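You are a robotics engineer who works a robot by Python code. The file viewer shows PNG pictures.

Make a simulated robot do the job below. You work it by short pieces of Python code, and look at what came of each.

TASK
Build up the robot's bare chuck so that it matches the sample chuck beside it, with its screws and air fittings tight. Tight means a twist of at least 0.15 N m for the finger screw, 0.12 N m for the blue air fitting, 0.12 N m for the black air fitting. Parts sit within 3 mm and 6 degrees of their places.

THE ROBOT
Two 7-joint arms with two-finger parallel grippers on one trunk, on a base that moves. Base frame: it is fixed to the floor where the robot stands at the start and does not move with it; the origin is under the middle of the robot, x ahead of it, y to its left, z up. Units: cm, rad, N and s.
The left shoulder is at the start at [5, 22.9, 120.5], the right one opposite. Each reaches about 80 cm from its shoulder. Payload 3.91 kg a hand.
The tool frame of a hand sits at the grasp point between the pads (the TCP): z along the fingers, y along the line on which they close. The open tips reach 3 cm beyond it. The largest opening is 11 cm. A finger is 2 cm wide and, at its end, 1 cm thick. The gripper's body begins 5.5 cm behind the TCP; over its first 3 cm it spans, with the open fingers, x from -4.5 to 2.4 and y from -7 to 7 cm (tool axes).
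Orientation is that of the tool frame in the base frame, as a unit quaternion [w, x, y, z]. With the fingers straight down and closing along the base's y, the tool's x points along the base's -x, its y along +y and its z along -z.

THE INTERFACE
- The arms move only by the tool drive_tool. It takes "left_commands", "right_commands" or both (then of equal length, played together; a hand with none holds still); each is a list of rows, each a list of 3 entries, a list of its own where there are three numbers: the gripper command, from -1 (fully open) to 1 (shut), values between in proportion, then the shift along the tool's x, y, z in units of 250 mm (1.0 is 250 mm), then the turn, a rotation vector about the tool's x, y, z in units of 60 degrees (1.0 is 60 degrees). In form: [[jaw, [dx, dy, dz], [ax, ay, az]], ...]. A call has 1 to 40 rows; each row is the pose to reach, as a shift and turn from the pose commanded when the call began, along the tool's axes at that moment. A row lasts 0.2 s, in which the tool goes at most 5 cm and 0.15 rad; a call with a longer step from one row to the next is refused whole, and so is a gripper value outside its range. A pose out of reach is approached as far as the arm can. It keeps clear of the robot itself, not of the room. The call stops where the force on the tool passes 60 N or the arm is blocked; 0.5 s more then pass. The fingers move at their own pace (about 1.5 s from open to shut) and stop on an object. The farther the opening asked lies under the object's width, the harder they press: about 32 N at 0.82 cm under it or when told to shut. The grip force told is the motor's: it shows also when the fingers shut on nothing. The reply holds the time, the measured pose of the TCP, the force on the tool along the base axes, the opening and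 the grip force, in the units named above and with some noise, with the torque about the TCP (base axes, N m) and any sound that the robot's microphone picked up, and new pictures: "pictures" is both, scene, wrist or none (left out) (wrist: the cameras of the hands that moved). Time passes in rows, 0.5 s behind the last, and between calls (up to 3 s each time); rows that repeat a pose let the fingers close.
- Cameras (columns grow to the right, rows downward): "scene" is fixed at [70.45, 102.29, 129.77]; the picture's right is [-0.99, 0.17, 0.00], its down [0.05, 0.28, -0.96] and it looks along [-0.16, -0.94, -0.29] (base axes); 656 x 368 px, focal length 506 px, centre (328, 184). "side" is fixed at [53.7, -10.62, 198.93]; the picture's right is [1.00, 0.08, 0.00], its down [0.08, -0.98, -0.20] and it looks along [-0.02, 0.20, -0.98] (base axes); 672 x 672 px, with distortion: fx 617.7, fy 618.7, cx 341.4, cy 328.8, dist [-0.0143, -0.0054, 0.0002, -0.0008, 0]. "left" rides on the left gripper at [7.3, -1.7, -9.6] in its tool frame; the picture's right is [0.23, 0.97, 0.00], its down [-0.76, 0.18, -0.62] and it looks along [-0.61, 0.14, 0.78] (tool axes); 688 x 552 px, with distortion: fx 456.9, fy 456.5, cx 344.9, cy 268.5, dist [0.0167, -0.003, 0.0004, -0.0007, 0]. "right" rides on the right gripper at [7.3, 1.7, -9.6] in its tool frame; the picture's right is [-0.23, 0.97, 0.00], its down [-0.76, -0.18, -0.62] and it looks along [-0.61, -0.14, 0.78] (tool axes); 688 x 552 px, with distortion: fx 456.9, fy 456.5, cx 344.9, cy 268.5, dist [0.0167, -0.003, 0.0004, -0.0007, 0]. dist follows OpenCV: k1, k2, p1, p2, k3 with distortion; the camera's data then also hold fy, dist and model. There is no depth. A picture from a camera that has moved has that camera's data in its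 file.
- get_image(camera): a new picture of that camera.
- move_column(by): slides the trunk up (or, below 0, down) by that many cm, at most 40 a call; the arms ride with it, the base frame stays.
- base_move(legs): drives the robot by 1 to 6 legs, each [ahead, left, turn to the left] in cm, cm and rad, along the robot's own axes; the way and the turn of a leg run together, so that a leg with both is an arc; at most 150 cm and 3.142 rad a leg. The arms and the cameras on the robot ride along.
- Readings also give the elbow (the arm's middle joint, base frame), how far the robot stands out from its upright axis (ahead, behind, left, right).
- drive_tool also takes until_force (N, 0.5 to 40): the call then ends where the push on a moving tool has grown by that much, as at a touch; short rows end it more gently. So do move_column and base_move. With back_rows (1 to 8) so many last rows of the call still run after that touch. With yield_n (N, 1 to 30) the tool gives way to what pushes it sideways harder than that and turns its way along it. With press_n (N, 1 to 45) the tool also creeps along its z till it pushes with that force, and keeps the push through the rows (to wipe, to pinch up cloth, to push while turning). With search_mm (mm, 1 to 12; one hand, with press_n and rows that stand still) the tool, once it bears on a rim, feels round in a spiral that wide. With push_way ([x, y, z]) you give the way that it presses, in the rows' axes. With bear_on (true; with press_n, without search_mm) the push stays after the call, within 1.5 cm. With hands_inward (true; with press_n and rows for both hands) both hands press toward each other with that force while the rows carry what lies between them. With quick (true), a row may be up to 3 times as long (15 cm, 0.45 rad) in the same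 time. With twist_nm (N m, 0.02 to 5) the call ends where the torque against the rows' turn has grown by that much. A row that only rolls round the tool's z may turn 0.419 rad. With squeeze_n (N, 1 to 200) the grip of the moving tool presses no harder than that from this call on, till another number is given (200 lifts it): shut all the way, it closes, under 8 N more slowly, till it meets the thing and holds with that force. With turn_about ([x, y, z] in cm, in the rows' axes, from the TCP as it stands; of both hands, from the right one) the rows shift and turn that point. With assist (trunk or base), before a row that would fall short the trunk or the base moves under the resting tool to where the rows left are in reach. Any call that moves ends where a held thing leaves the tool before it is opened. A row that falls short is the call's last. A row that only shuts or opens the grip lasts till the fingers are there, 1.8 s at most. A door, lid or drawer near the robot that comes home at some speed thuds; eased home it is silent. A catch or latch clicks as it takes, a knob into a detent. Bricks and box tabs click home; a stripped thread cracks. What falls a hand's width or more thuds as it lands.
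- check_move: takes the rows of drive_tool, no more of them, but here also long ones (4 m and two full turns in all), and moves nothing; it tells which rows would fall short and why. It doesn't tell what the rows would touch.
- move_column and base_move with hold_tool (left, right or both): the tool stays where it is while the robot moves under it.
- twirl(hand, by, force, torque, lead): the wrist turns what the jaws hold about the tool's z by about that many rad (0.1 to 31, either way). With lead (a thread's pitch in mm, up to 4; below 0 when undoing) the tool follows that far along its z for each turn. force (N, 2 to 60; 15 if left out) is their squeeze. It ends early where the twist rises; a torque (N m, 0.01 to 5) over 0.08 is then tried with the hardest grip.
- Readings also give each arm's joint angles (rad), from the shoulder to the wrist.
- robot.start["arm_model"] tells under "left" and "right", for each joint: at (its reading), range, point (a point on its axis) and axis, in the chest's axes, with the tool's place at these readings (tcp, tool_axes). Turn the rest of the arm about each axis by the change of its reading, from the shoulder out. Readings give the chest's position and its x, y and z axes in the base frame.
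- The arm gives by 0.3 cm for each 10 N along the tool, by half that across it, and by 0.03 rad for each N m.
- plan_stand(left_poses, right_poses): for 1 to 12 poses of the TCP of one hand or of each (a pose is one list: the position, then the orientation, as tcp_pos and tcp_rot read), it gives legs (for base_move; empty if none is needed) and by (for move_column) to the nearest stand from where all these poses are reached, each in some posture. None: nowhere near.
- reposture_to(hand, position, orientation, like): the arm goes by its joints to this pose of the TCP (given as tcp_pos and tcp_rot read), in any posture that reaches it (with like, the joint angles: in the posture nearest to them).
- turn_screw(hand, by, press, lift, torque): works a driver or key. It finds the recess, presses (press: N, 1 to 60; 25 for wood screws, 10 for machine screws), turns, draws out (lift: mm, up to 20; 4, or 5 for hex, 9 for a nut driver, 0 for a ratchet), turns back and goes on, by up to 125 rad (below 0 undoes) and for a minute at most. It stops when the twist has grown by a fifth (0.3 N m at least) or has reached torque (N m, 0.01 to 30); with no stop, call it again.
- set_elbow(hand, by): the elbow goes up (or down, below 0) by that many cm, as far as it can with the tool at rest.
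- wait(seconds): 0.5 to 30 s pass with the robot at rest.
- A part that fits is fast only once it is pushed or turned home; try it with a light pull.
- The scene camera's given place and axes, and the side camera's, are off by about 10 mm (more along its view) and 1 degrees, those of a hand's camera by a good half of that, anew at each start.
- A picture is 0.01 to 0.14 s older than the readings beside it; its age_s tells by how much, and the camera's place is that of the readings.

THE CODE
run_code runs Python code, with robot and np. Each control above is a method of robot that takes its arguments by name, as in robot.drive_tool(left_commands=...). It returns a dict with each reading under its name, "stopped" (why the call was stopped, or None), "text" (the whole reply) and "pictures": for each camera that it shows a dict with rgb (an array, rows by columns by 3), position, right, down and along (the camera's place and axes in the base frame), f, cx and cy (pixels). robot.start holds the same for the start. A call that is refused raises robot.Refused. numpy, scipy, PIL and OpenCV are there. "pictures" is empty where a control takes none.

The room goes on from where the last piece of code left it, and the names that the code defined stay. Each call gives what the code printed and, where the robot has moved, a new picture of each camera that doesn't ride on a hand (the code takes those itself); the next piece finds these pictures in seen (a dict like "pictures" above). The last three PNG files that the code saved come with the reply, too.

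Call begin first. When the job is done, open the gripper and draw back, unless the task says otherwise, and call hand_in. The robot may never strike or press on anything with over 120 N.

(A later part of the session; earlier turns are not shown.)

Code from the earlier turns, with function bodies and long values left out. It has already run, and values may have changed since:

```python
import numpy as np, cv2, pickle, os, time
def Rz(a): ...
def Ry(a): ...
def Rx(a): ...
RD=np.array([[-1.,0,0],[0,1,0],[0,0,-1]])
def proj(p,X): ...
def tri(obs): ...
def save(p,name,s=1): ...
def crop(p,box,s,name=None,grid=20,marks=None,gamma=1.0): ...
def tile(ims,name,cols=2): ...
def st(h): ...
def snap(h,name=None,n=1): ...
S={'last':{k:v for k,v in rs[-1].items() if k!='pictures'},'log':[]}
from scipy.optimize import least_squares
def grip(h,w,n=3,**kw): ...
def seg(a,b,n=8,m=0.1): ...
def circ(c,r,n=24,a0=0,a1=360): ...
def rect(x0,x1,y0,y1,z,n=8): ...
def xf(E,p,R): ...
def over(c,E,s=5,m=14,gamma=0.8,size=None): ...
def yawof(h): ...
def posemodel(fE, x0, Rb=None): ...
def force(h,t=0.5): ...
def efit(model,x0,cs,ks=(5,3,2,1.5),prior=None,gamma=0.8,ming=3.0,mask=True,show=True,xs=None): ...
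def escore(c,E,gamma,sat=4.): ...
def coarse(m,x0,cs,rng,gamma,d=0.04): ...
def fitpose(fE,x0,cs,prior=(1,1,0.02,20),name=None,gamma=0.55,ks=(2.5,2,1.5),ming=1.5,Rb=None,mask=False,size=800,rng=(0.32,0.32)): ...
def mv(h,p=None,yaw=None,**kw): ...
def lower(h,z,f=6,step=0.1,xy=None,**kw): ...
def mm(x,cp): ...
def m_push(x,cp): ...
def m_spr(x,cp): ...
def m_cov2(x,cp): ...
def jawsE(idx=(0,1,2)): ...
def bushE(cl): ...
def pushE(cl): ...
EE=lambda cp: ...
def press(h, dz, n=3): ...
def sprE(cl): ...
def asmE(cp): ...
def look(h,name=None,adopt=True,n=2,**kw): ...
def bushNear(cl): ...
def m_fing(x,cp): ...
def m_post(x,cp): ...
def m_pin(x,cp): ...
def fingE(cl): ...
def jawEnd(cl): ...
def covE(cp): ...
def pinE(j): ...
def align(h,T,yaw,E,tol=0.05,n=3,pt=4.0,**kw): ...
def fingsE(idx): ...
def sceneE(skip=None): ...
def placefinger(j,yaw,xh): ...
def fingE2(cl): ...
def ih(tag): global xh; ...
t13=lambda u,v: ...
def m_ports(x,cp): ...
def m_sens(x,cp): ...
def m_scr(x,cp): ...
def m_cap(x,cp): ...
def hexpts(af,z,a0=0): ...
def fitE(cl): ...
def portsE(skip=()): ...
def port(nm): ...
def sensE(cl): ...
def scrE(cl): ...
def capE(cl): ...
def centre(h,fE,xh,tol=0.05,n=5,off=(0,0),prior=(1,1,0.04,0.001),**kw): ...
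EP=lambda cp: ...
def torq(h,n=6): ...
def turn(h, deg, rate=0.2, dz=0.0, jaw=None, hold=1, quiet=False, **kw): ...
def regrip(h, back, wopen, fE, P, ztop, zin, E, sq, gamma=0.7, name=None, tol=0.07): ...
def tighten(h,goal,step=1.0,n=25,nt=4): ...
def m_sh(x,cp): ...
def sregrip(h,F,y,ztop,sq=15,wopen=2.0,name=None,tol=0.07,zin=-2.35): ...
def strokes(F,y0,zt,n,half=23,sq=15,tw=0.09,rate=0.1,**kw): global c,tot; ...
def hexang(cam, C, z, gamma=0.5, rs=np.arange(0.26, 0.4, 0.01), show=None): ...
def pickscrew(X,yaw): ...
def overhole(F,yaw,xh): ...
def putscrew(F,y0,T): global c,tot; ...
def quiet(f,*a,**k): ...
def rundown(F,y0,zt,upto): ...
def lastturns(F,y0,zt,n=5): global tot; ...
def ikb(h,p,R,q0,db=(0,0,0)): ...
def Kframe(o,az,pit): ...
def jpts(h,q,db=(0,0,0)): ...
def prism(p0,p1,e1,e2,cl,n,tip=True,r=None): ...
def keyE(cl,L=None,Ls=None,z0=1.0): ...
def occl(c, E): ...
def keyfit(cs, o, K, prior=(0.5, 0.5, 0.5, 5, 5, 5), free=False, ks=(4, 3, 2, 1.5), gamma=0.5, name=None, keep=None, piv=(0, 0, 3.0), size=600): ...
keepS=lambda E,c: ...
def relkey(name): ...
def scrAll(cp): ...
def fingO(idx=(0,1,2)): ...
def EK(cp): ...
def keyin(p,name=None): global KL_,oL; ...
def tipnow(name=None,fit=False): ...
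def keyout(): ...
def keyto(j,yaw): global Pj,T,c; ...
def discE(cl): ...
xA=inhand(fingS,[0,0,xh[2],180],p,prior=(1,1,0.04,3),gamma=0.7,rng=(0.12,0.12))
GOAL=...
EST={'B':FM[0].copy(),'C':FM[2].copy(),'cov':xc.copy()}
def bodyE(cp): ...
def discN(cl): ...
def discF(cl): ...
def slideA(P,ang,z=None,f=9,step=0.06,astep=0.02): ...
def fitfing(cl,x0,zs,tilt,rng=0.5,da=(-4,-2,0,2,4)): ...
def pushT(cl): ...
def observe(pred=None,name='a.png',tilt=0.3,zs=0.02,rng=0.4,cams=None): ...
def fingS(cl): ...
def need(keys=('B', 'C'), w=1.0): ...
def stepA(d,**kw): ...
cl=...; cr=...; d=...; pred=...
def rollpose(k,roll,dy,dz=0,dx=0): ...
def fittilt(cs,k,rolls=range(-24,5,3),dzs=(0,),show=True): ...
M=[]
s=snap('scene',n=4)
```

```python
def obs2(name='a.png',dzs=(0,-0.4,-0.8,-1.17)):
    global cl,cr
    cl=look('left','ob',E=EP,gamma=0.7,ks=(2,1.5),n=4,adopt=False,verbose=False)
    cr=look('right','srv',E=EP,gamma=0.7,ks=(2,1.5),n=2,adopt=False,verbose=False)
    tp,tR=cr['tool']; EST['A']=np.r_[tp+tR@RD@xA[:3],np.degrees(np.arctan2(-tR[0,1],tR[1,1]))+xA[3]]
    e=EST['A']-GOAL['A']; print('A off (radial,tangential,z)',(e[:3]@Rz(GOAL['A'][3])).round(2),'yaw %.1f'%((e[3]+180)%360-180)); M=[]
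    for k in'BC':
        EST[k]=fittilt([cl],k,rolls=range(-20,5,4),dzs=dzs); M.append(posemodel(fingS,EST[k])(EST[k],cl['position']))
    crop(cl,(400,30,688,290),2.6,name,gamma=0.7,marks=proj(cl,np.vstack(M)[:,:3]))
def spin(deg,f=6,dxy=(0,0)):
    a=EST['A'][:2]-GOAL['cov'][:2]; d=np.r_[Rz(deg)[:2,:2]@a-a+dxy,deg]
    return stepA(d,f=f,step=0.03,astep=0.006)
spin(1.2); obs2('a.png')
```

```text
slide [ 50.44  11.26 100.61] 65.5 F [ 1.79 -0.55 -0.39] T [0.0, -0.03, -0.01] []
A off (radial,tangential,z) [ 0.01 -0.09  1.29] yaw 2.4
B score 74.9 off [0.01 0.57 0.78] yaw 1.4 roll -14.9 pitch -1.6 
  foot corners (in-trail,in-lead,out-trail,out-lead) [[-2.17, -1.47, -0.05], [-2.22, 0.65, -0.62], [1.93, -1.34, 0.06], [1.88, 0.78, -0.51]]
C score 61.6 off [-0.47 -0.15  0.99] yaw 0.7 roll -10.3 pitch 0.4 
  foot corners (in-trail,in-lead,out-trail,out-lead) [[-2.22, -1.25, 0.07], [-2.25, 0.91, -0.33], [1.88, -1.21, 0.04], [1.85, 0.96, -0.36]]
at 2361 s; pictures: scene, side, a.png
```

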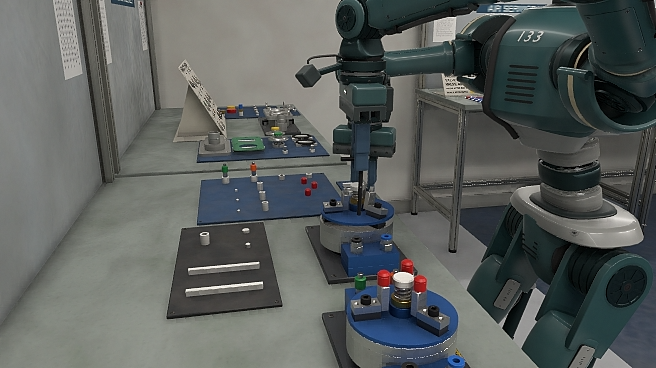

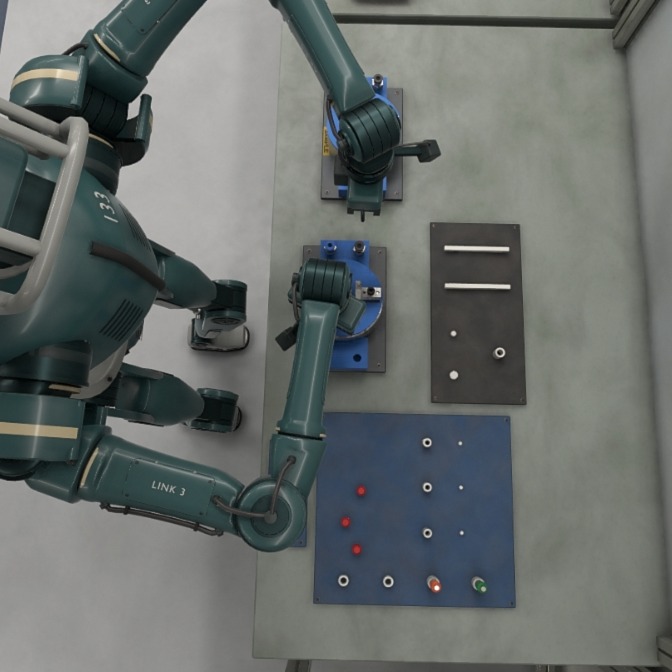

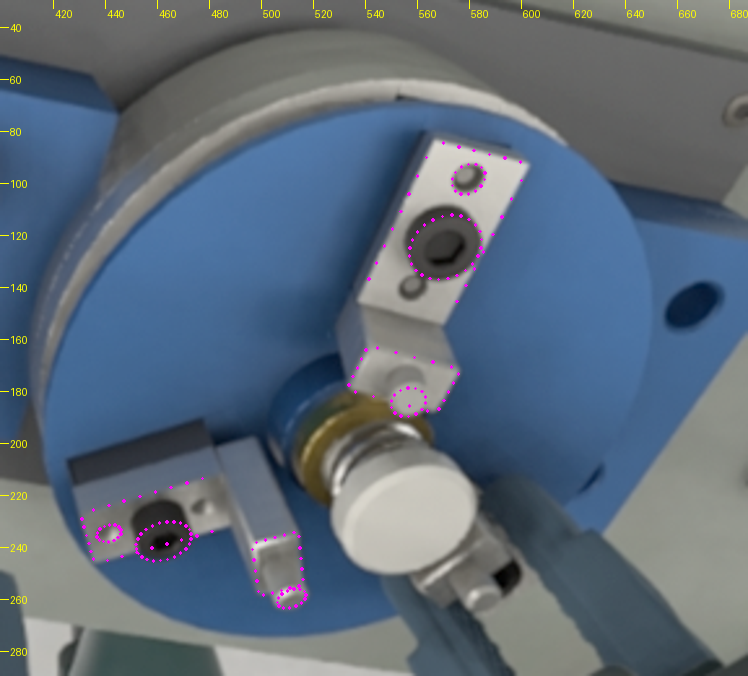

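```python
spin(1.5); print(torq('right',4)); obs2('a.png')
```

```text
slide [ 50.6   11.15 100.53] 67.0 F [ 0.37 -0.22 -0.52] T [-0.03, 0.01, 0.0] []
[-0.045 -0.033 -0.003]
A off (radial,tangential,z) [0.03 0.03 1.26] yaw 3.9
B score 73.8 off [0.05 0.67 0.88] yaw 2.0 roll -14.3 pitch -1.1 
  foot corners (in-trail,in-lead,out-trail,out-lead) [[-2.13, -1.35, 0.04], [-2.21, 0.78, -0.5], [1.96, -1.19, 0.12], [1.89, 0.94, -0.42]]
C score 60.1 off [-0.51 -0.19  0.98] yaw 1.7 roll -10.4 pitch 1.1 
  foot corners (in-trail,in-lead,out-trail,out-lead) [[-2.25, -1.25, 0.09], [-2.32, 0.91, -0.31], [1.84, -1.15, 0.01], [1.78, 1.02, -0.39]]
at 2366 s; pictures: scene, side, a.png
```

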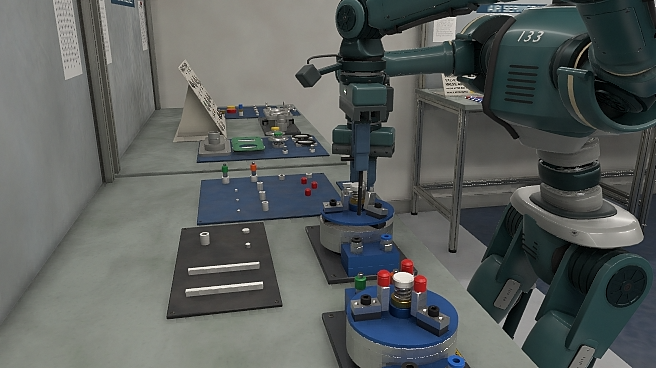

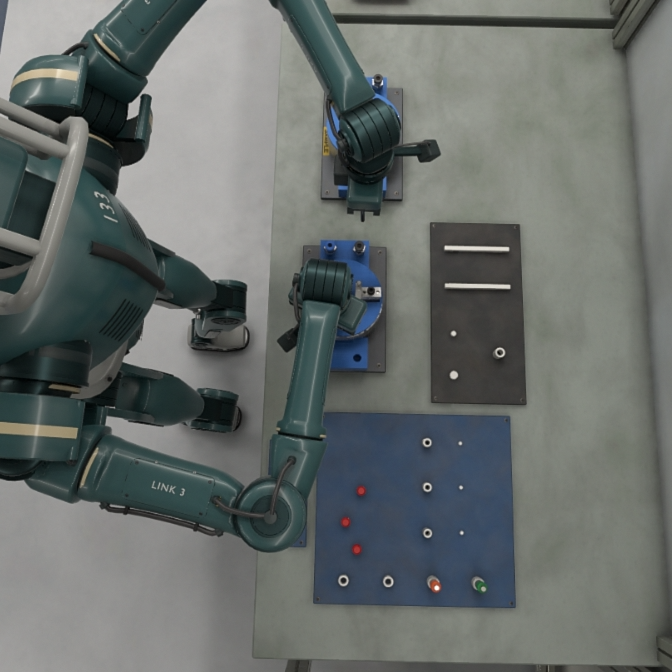

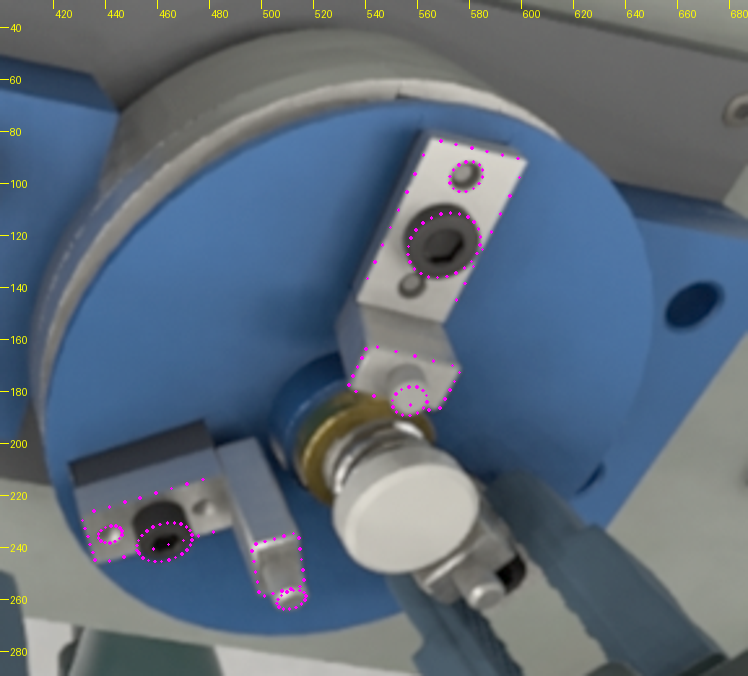

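```python
d=GOAL['A']-EST['A']; d=np.r_[d[:2],(d[3]+180)%360-180]; print(d)
stepA(d,f=6,step=0.03,astep=0.01); obs2('a.png')
r=lower('right',S['right']['p'][2]-0.75,f=4,step=0.04); obs2('b.png')
```

```text
[-0.009  0.038 -3.908]
   slide [ 50.44  11.27 100.49] 63.0 F [-0.03  0.06 -0.14] T [-0.06, 0.07, 0.03] []
A off (radial,tangential,z) [-0.04 -0.    1.28] yaw 0.1
B score 73.9 off [0.07 0.72 0.87] yaw 2.3 roll -14.2 pitch -1.2 
  foot corners (in-trail,in-lead,out-trail,out-lead) [[-2.09, -1.31, 0.03], [-2.18, 0.82, -0.51], [2.0, -1.13, 0.12], [1.92, 1.0, -0.42]]
C score 58.7 off [-0.53 -0.16  0.98] yaw 1.4 roll -10.1 pitch 1.0 
  foot corners (in-trail,in-lead,out-trail,out-lead) [[-2.22, -1.22, 0.08], [-2.27, 0.95, -0.31], [1.88, -1.13, 0.01], [1.83, 1.03, -0.38]]
   lower: meas [50.45 11.2  99.82] F [-0.4, 0.4, -1.3] [-0.37 -0.06  0.02] T [-0.02, 0.05, -0.01] w 1.73
A off (radial,tangential,z) [-0.01 -0.04  0.56] yaw 0.1
B score 67.6 off [-0.26  0.46  0.95] yaw -0.4 roll -11.2 pitch -3.1 
  foot corners (in-trail,in-lead,out-trail,out-lead) [[-2.42, -1.3, -0.06], [-2.4, 0.86, -0.48], [1.68, -1.28, 0.16], [1.69, 0.88, -0.27]]
C score 56.0 off [-0.84 -0.38  0.49] yaw -0.2 roll -12.9 pitch 1.0 
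  foot corners (in-trail,in-lead,out-trail,out-lead) [[-2.28, -0.93, -0.32], [-2.28, 1.22, -0.81], [1.82, -0.96, -0.39], [1.82, 1.19, -0.88]]
at 2374 s; pictures: scene, side, a.png, b.png
```

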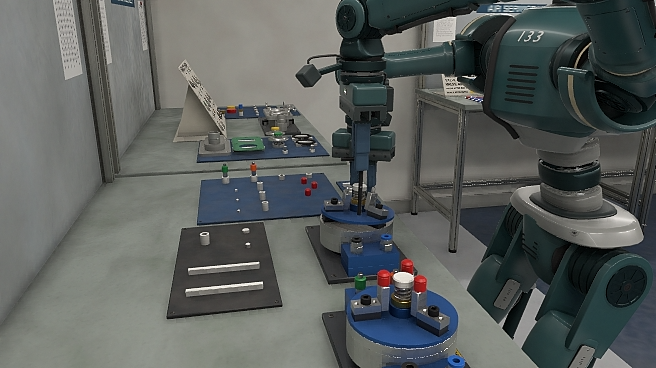

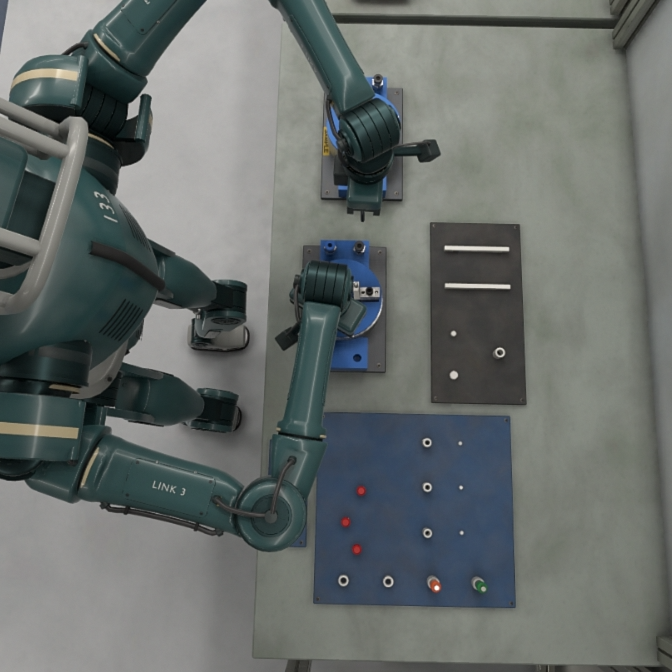

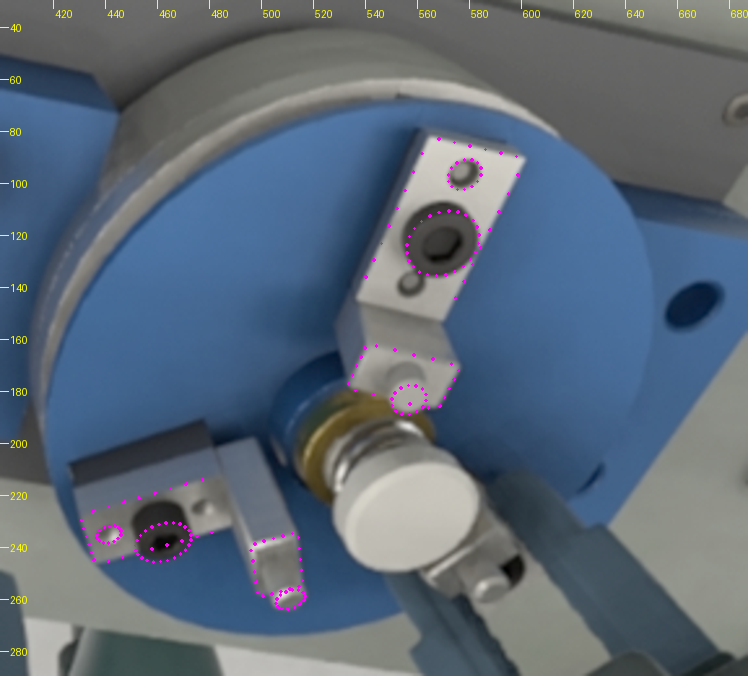

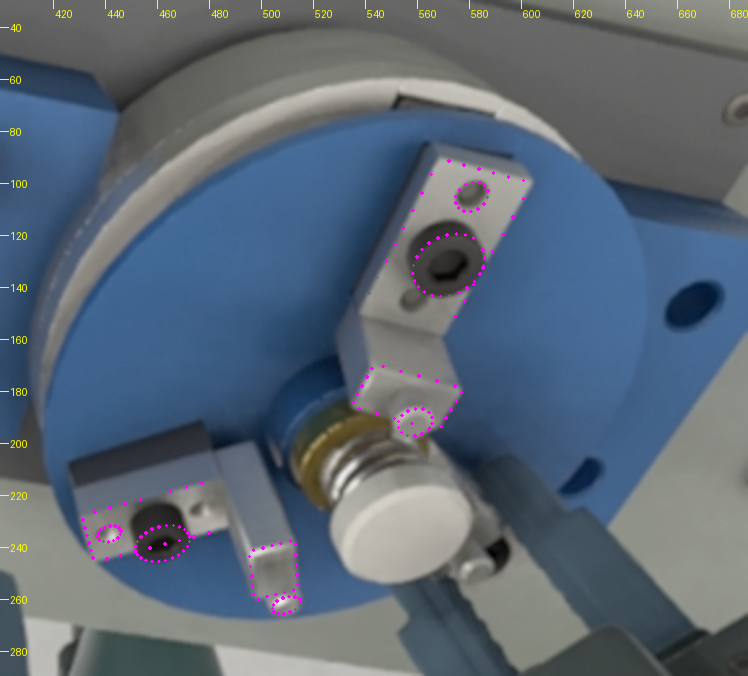

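```python
r=lower('right',S['right']['p'][2]-0.7,f=4,step=0.04); obs2('a.png')
grip('right',3.0,3)
r=mv('right',S['right']['p']+[0,0,2.5],step=0.3,until_force=3,chk=False); F=force('right'); print(F); assert not r['stopped']
mv('right',[*S['right']['p'][:2],109],step=1.5,chk=False); force('right')
obs2('b.png')
```

```text
lower: meas [50.51 11.28 99.19] F [-1.8, -0.2, 1.7] [-2.38 -0.25  2.58] T [0.05, 0.03, -0.01] w 1.73
A off (radial,tangential,z) [ 0.   -0.04  0.  ] yaw 0.1
B score 55.7 off [-0.39  0.3   0.94] yaw -0.7 roll -10.5 pitch -4.1 
  foot corners (in-trail,in-lead,out-trail,out-lead) [[-2.49, -1.41, -0.13], [-2.46, 0.75, -0.53], [1.6, -1.41, 0.16], [1.63, 0.76, -0.24]]
C score 55.4 off [-0.86 -0.41  0.47] yaw -0.1 roll -14.0 pitch 0.8 
  foot corners (in-trail,in-lead,out-trail,out-lead) [[-2.28, -0.96, -0.32], [-2.28, 1.18, -0.85], [1.82, -0.98, -0.37], [1.82, 1.16, -0.9]]
[-0.05 -0.03  0.41]
A off (radial,tangential,z) [-0.02 -0.03  9.71] yaw 0.1
B score 54.1 off [-0.35  0.38  1.06] yaw -1.2 roll -9.5 pitch -4.2 
  foot corners (in-trail,in-lead,out-trail,out-lead) [[-2.46, -1.25, -0.04], [-2.41, 0.91, -0.4], [1.63, -1.29, 0.26], [1.68, 0.88, -0.11]]
C score 58.9 off [-0.93 -0.46  0.36] yaw -0.5 roll -14.4 pitch 0.1 
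  foot corners (in-trail,in-lead,out-trail,out-lead) [[-2.26, -0.89, -0.44], [-2.24, 1.24, -0.98], [1.84, -0.93, -0.45], [1.86, 1.2, -0.99]]
at 2386 s; pictures: scene, side, a.png, b.png
```

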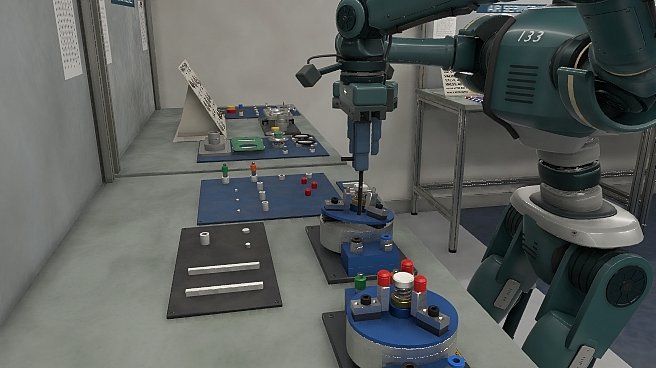

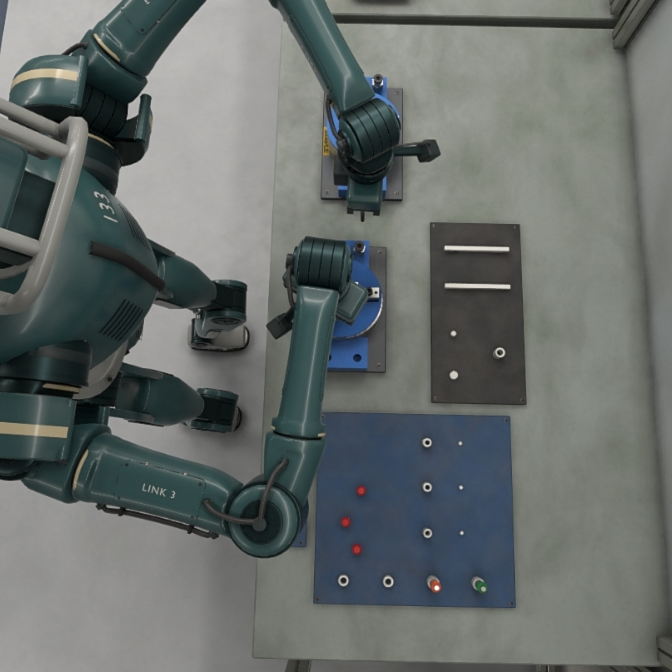

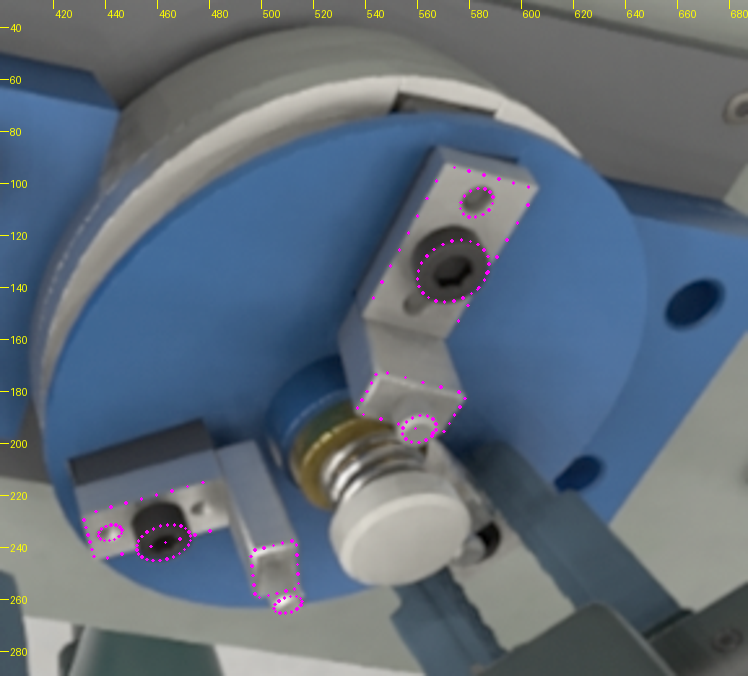

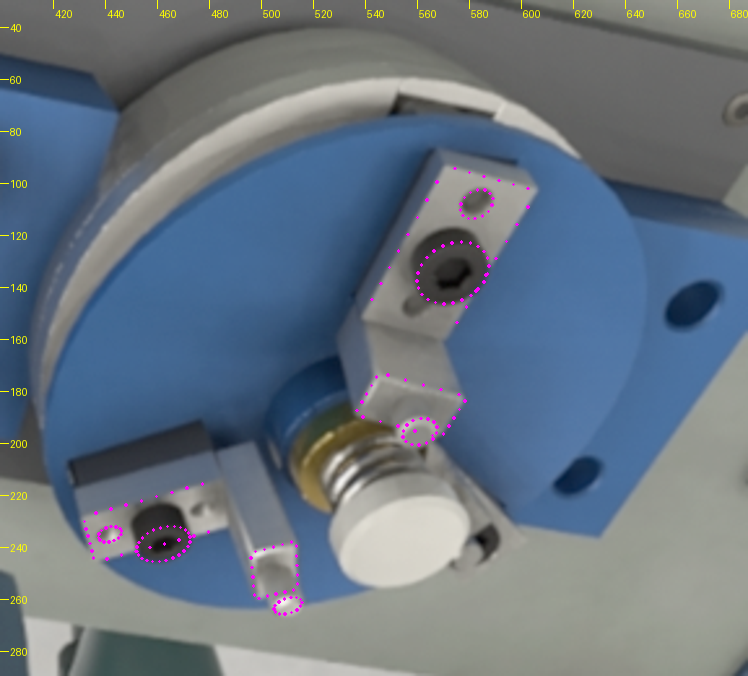

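```python
mv('left',[55,34,119],180,step=2); force('left')
V=[]
for k,(p,yw) in enumerate([((50.5,16,108),-10),((52.5,17.5,108),-80),((56.5,16,108),-140),((56.9,15.9,106),-177.5)]):
    mv('right',p,yw,w=5,step=2); force('right')
    V.append(look('right','N%d'%k,E=EP,gamma=0.7,ks=(2,1.5),adopt=(k==3),n=3,verbose=False))
cl=look('left','ob',E=EP,gamma=0.7,ks=(2,1.5),n=4,adopt=False)
ims=[]
for k,cs in(('B',[V[1],V[2],V[3]]),('C',[V[0],V[1],V[2]])):
    x=fitpose(fingS,EST[k],cs,prior=(0.5,0.5,0.5,3,5,5),gamma=0.7,ks=(6,4,3,2,1.5),rng=(0.4,0.4),mask=True); EST[k]=x
    R=Rz(x[3])@Rx(x[4])@Ry(x[5]); g=GOAL[k]; cn=np.array([[a,b,-3.51] for a in(-2.35,1.75) for b in(-1.1,1.1)])@R.T+x[:3]; print(k,((x[:3]-g[:3])@Rz(g[3])).round(2),x[3]-g[3],((cn-[g[0],g[1],94.74])@Rz(g[3])).round(2).tolist())
    ims+=[over(q,posemodel(fingS,x)(x,q['position']),size=400,gamma=0.7,m=25) for q in cs]
tile(ims,'a.png',3); save(cl,'b.png')
```

```text
loc ['Pfl', 'Snr'] [0.1, 0.6] edges 58 med 0.16 tool [ 55.048  33.91  118.947] -cmd [ 0.027 -0.033 -0.032] dR [-0.02  0.01 -0.02]
   fit [56.946, 16.091, 98.216, 1.792, -8.993, -7.574] n 256 med 0.4 in 0.71
B [-0.25  0.45  1.14] -0.7579636336658861 [[-2.14, -1.2, -0.09], [-2.11, 0.97, -0.44], [1.92, -1.17, 0.44], [1.95, 1.0, 0.1]]
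   fit [49.315, 19.016, 97.703, 122.118, -14.861, -0.861] n 198 med 0.37 in 0.7
C [0.19 0.81 0.64] -0.6818175504016324 [[-2.13, -1.13, -0.18], [-2.11, 0.99, -0.75], [1.97, -1.16, -0.12], [1.99, 0.96, -0.69]]
at 2402 s; pictures: scene, side, a.png, b.png
```

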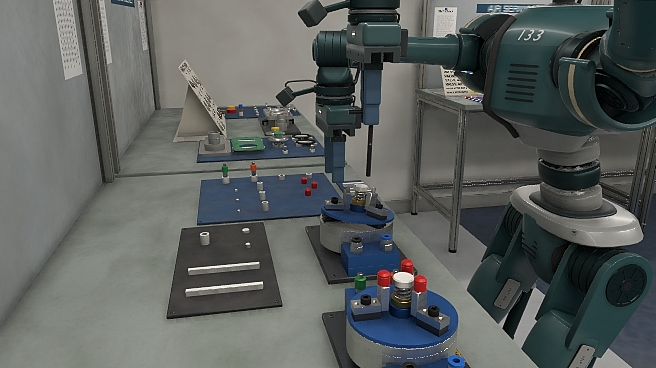

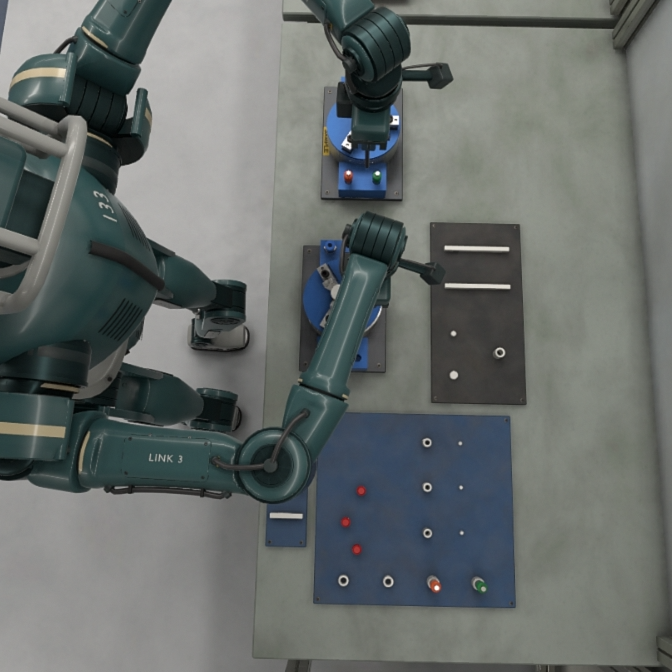

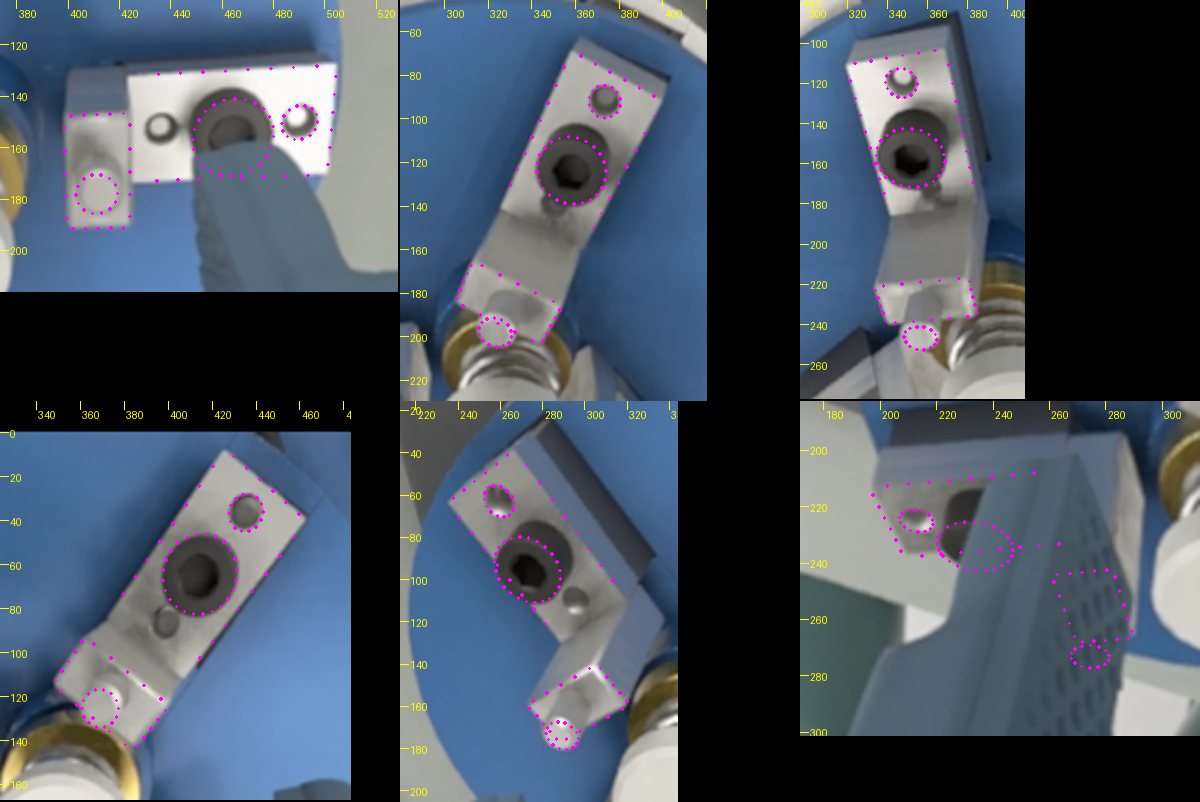

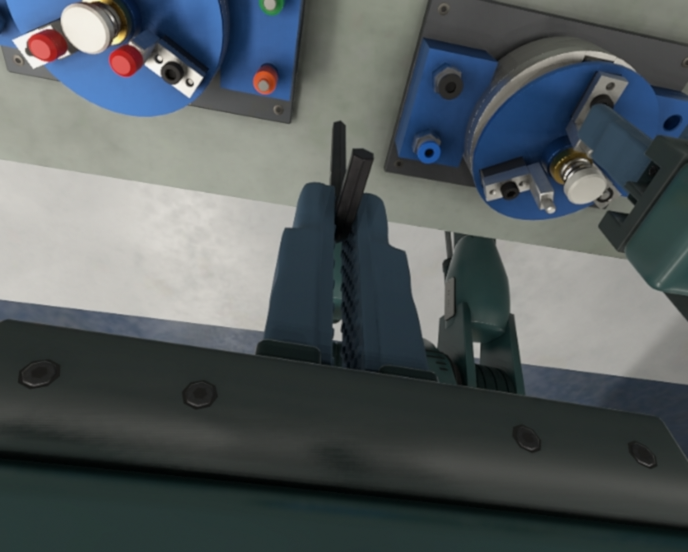

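```python
g=GOAL['B']; yb=g[3]-180
T=np.array([g[0],g[1],0])+Rz(g[3])@np.array([0.0,0.05,0]); T[2]=102.5
mv('right',T,yb,w=4.2,step=1); force('right')
c,e=align('right',T,yb,EP,tol=0.08,pt=3,n=2)
T[2]=100.4; r=mv('right',T,yb,step=0.2,until_force=3,chk=False); print(force('right')); assert not r['stopped']
def both(name='a.png'):
    global cl,cr
    cl=look('left','ob',E=EP,gamma=0.7,ks=(2,1.5),n=3,adopt=False,verbose=False); cr=look('right','srv',E=EP,gamma=0.7,ks=(2,1.5),n=3,adopt=False,verbose=False)
    tile([crop(cl,(450,30,688,240),2.8,gamma=0.7),crop(cr,(170,60,590,430),1.6,gamma=0.7)],name)
for w in(2.8,2.4,2.05):
    r=grip('right',w,2,squeeze_n=8); F=force('right'); print(w,S['last']['right_grip_width'],S['last']['right_grip_force'],F,S['last']['right_wrist_torque'],[l for l in r['text'].split('\n') if 'sound' in l or 'heard' in l])
both()
```

```text
align [ 0.035  0.018 -0.095] [0.07 0.11 0.03] 4
[ 0.22 -0.37  0.21]
2.8 3.06 0.0 [-0.16  0.17  0.3 ] [0.01, -0.02, 0.02] []
2.4 2.47 0.2 [ 0.44  0.62 -0.19] [0.02, -0.02, -0.03] []
2.05 2.22 0.7 [-0.23  0.91  0.16] [0.03, -0.01, -0.03] []
at 2413 s; pictures: scene, side, a.png
```

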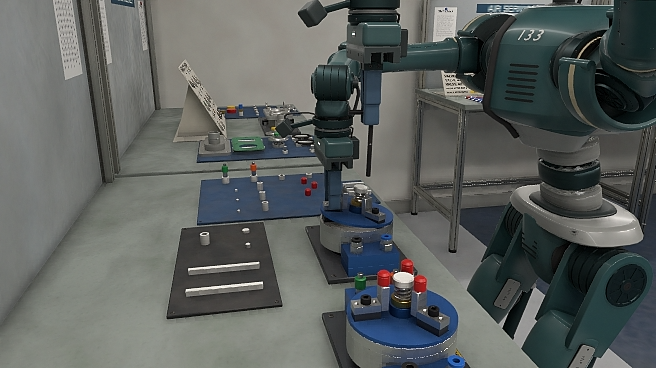

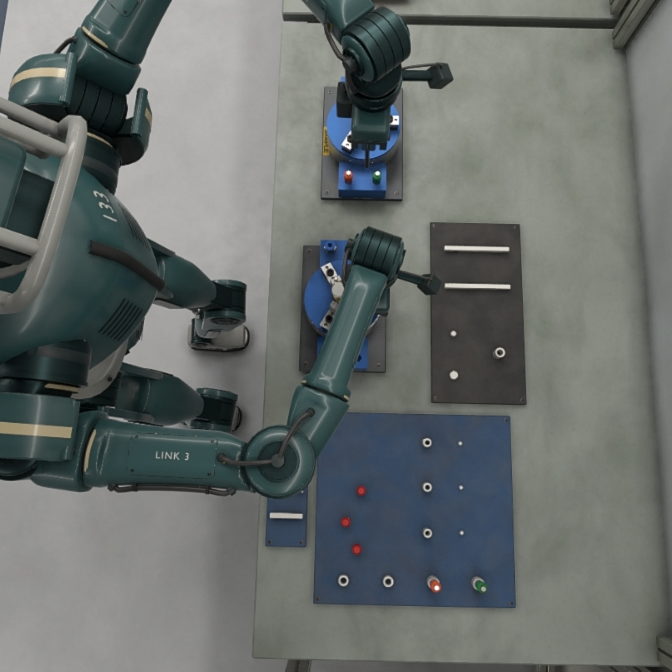

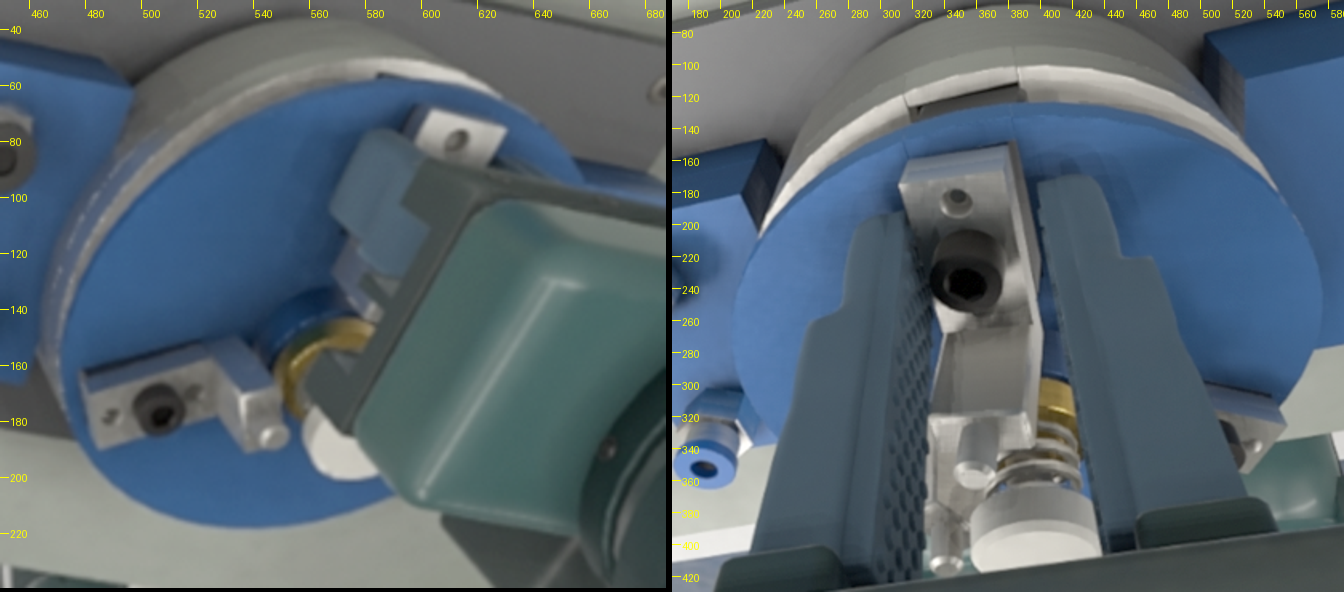

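```python
r=grip('right',0,4,squeeze_n=8); F=force('right',1.0); print(S['last']['right_grip_width'],S['last']['right_grip_force'],F,S['last']['right_wrist_torque'],[l for l in r['text'].split('\n') if 'sound' in l or 'heard' in l])
both('a.png')
def fitworld(k,cs,x0,name=None,prior=(0.5,0.5,0.5,3,5,5)):
    best=None
    for dr in(-4,0,4):
      for dp in(-4,0,4):
        x=np.array(x0,float); x[4]+=dr; x[5]+=dp; m=posemodel(fingS,x); xs=coarse(m,x,cs,(0.3,0.3),0.7,d=0.06); s=sum(escore(c,m(xs,c['position']),0.7) for c in cs)
        if best is None or s>best[0]: best=(s,xs)
    x=fitpose(fingS,best[1],cs,prior=prior,gamma=0.7,ks=(3,2,1.5),rng=None,mask=True,name=name,size=500)
    R=Rz(x[3])@Rx(x[4])@Ry(x[5]); g=GOAL[k]; cn=np.array([[a,b,-3.51] for a in(-2.35,1.75) for b in(-1.1,1.1)])@R.T+x[:3]; print(k,((x[:3]-g[:3])@Rz(g[3])).round(2),round(x[3]-g[3],1),((cn-[g[0],g[1],94.74])@Rz(g[3])).round(2).tolist()); return x
EST['B']=fitworld('B',[cr],[57.05,15.7,98.2,2.5,-1,-5],'b.png',prior=(0.5,0.5,0.15,3,5,5))
EST['C']=fitworld('C',[cl],[50.1,19.3,97.1,122.8,0,0],'c.png',prior=(0.5,0.5,0.15,3,5,5))
```

```text
1.79 6.0 [0.41 0.24 2.4 ] [-0.03, -0.04, 0.0] []
   fit [57.377, 15.759, 98.267, 2.394, -4.637, -3.107] n 53 med 0.38 in 0.72
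B [0.16 0.1  1.19] -0.2 [[-2.0, -1.28, -0.0], [-1.99, 0.91, -0.18], [2.1, -1.28, 0.22], [2.1, 0.92, 0.04]]
   fit [50.102, 19.396, 97.108, 123.375, 1.546, 1.95] n 85 med 0.32 in 0.8
C [ 0.08 -0.05  0.05] 0.6 [[-2.38, -1.09, -1.09], [-2.4, 1.11, -1.03], [1.72, -1.04, -1.23], [1.7, 1.16, -1.17]]
at 2416 s; pictures: scene, side, a.png, b.png, c.png
```

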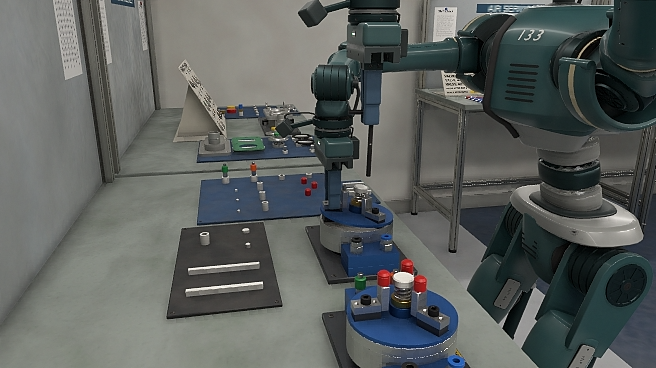

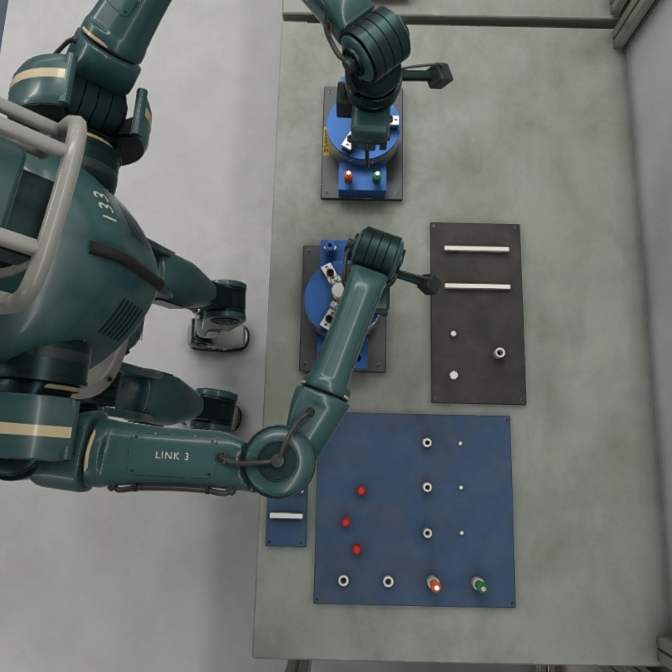

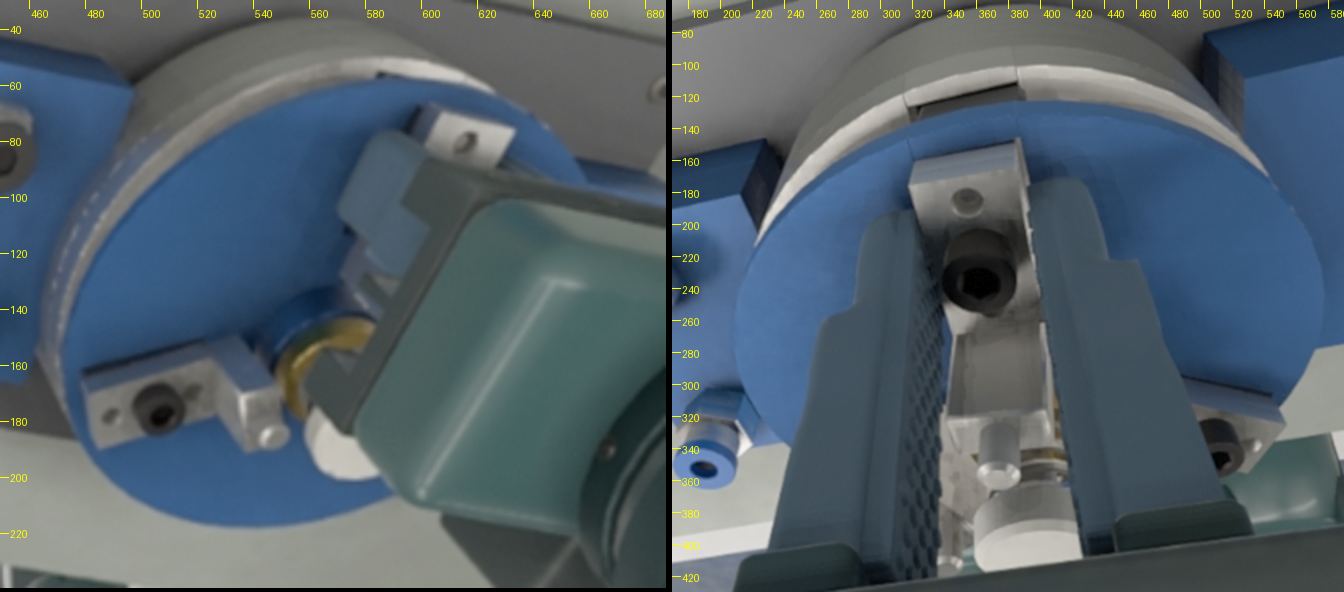

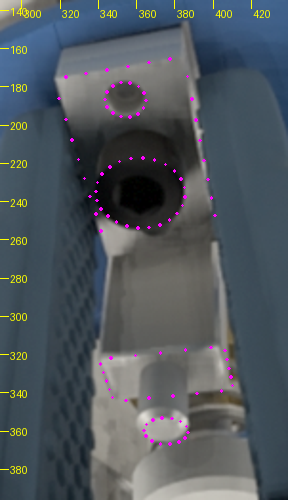

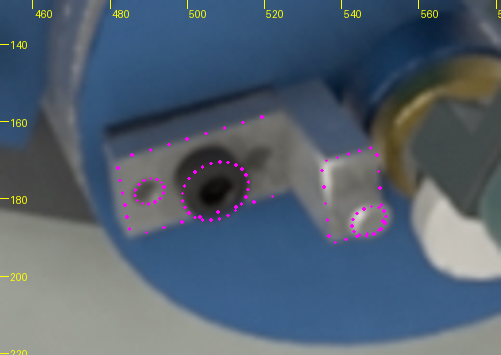

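```python
r=grip('right',0,3,squeeze_n=20); print(force('right'),S['last']['right_grip_width'],S['last']['right_wrist_torque'])
r=mv('right',S['right']['p']+[0,0,0.2],step=0.05,chk=False); print(force('right'),S['last']['right_wrist_torque'])
both('a.png')
EST['B']=fitworld('B',[cr],[57.35,15.72,98.35,2.5,0,-3],'b.png',prior=(0.5,0.5,0.2,2,1,5))
st('right'); print(cr['tool'][0])
```

```text
[-0.24 -0.42  2.6 ] 1.76 [-0.07, -0.01, -0.02]
[-0.71 -0.14 -4.13] [0.03, -0.04, 0.0]
   fit [57.4, 15.778, 98.303, 2.143, -0.5, -3.943] n 59 med 0.48 in 0.63
B [0.19 0.12 1.22] -0.4 [[-1.93, -1.0, -0.09], [-1.91, 1.2, -0.11], [2.16, -1.02, 0.19], [2.18, 1.18, 0.17]]
right cmd [ 57.22  15.7  100.6 ] meas [ 57.16  15.74 100.55] dR [-0.23 -0.01 -0.03] F [-0.71, -0.14, -4.13] T [0.03, -0.04, 0.0] w 1.76 g 16.7 q [1.54, 0.08, -1.62, 1.36, -1.59, 1.52, 1.24] cz 122.46
[ 57.218  15.788 100.512]
at 2419 s; pictures: scene, side, a.png, b.png
```

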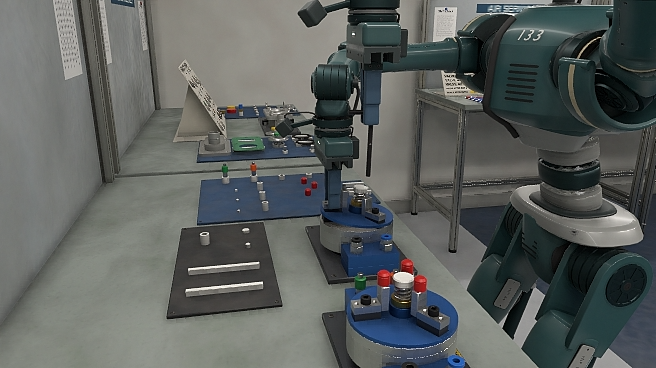

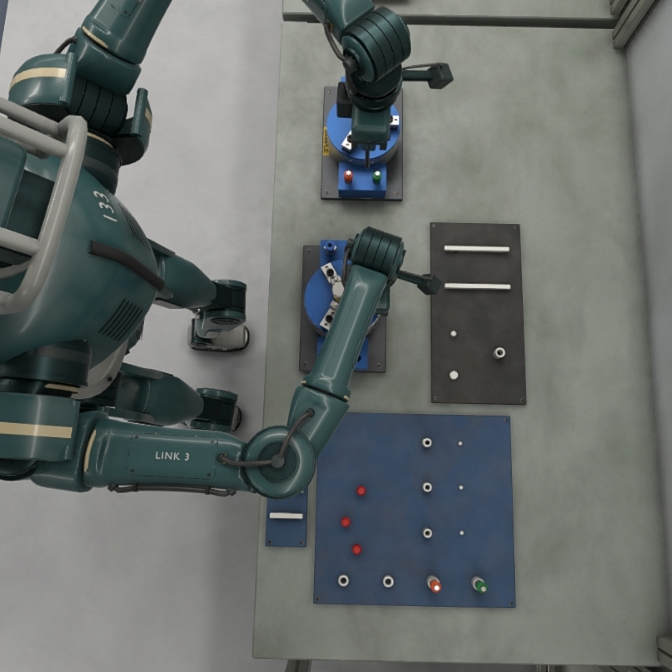

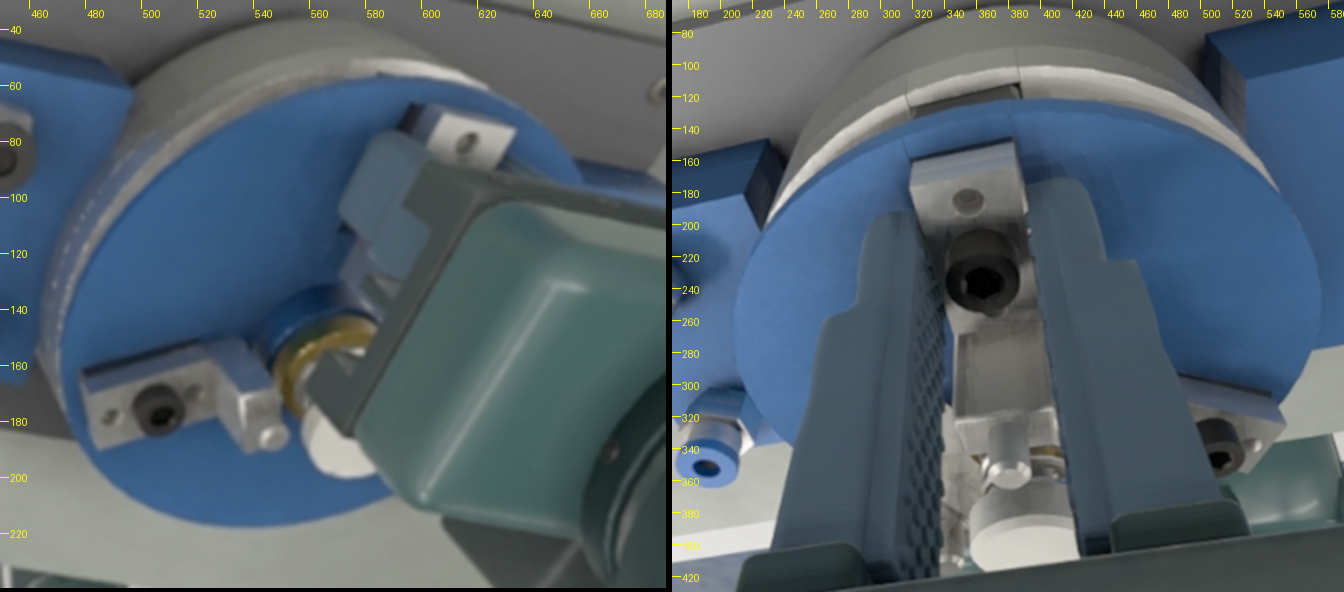

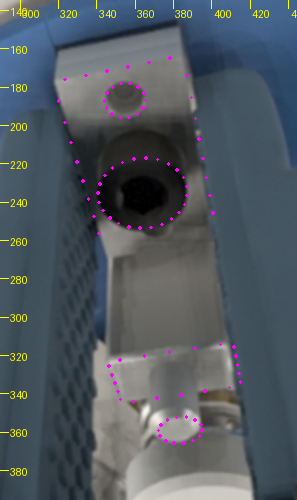

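```python
def fit2(x0):
    E0=fingS(None); EL=np.vstack([seg((1.64,-.91,0),(1.64,.91,0),10),seg((0.7,-.91,0),(1.64,-.91,0),5),seg((1.1,.91,0),(1.64,.91,0),4),circ((1.125,0,0),0.27,14)])
    ER=E0[~occl(cr,xf(E0,x0[:3],Rz(x0[3])@Rx(x0[4])@Ry(x0[5])))]
    def m(x,cp): return xf(EL if np.allclose(cp,cl['position']) else ER,x[:3],Rz(x[3])@Rx(x[4])@Ry(x[5]))
    x=efit(m,x0,[cl,cr],ks=(4,3,2,1.5),prior=(0.5,0.5,0.5,2,1,5),gamma=0.7,ming=1.5,mask=False)
    tile([over(q,m(x,q['position']),size=520,m=15,gamma=0.7) for q in(cl,cr)],'a.png')
    R=Rz(x[3])@Rx(x[4])@Ry(x[5]); g=GOAL['B']; cn=np.array([[a,b,-3.51] for a in(-2.35,1.75) for b in(-1.1,1.1)])@R.T+x[:3]; print(((x[:3]-g[:3])@Rz(g[3])).round(2),round(x[3]-g[3],1),((cn-[g[0],g[1],94.74])@Rz(g[3])).round(2).tolist()); return x
print(tri([(cl,(616.5,81)),(cr,(355,185.6))]))
for p0 in(-1,-4,-7): xb=fit2(np.array([57.3,15.75,98.4,2.3,0,p0]))
```

```text
(array([58.421, 15.822, 98.135]), [[-0.0, -0.1], [0.2, 0.3]])
   fit [57.3, 15.784, 98.262, 2.579, 0.013, 2.501] n 94 med 0.3 in 0.76
[0.09 0.13 1.18] 0.0 [[-2.41, -0.97, 0.12], [-2.42, 1.23, 0.12], [1.68, -0.97, -0.06], [1.68, 1.23, -0.06]]
   fit [57.304, 15.785, 98.259, 2.538, 0.006, 1.814] n 96 med 0.34 in 0.7
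[0.09 0.13 1.18] -0.0 [[-2.37, -0.97, 0.09], [-2.37, 1.23, 0.09], [1.73, -0.97, -0.04], [1.73, 1.23, -0.04]]
   fit [57.208, 15.794, 98.304, 4.062, 0.093, 0.086] n 79 med 0.62 in 0.54
[-0.01  0.14  1.22] 1.5 [[-2.33, -1.01, 0.06], [-2.39, 1.19, 0.06], [1.77, -0.9, 0.05], [1.71, 1.3, 0.05]]
at 2419 s; pictures: a.png
```

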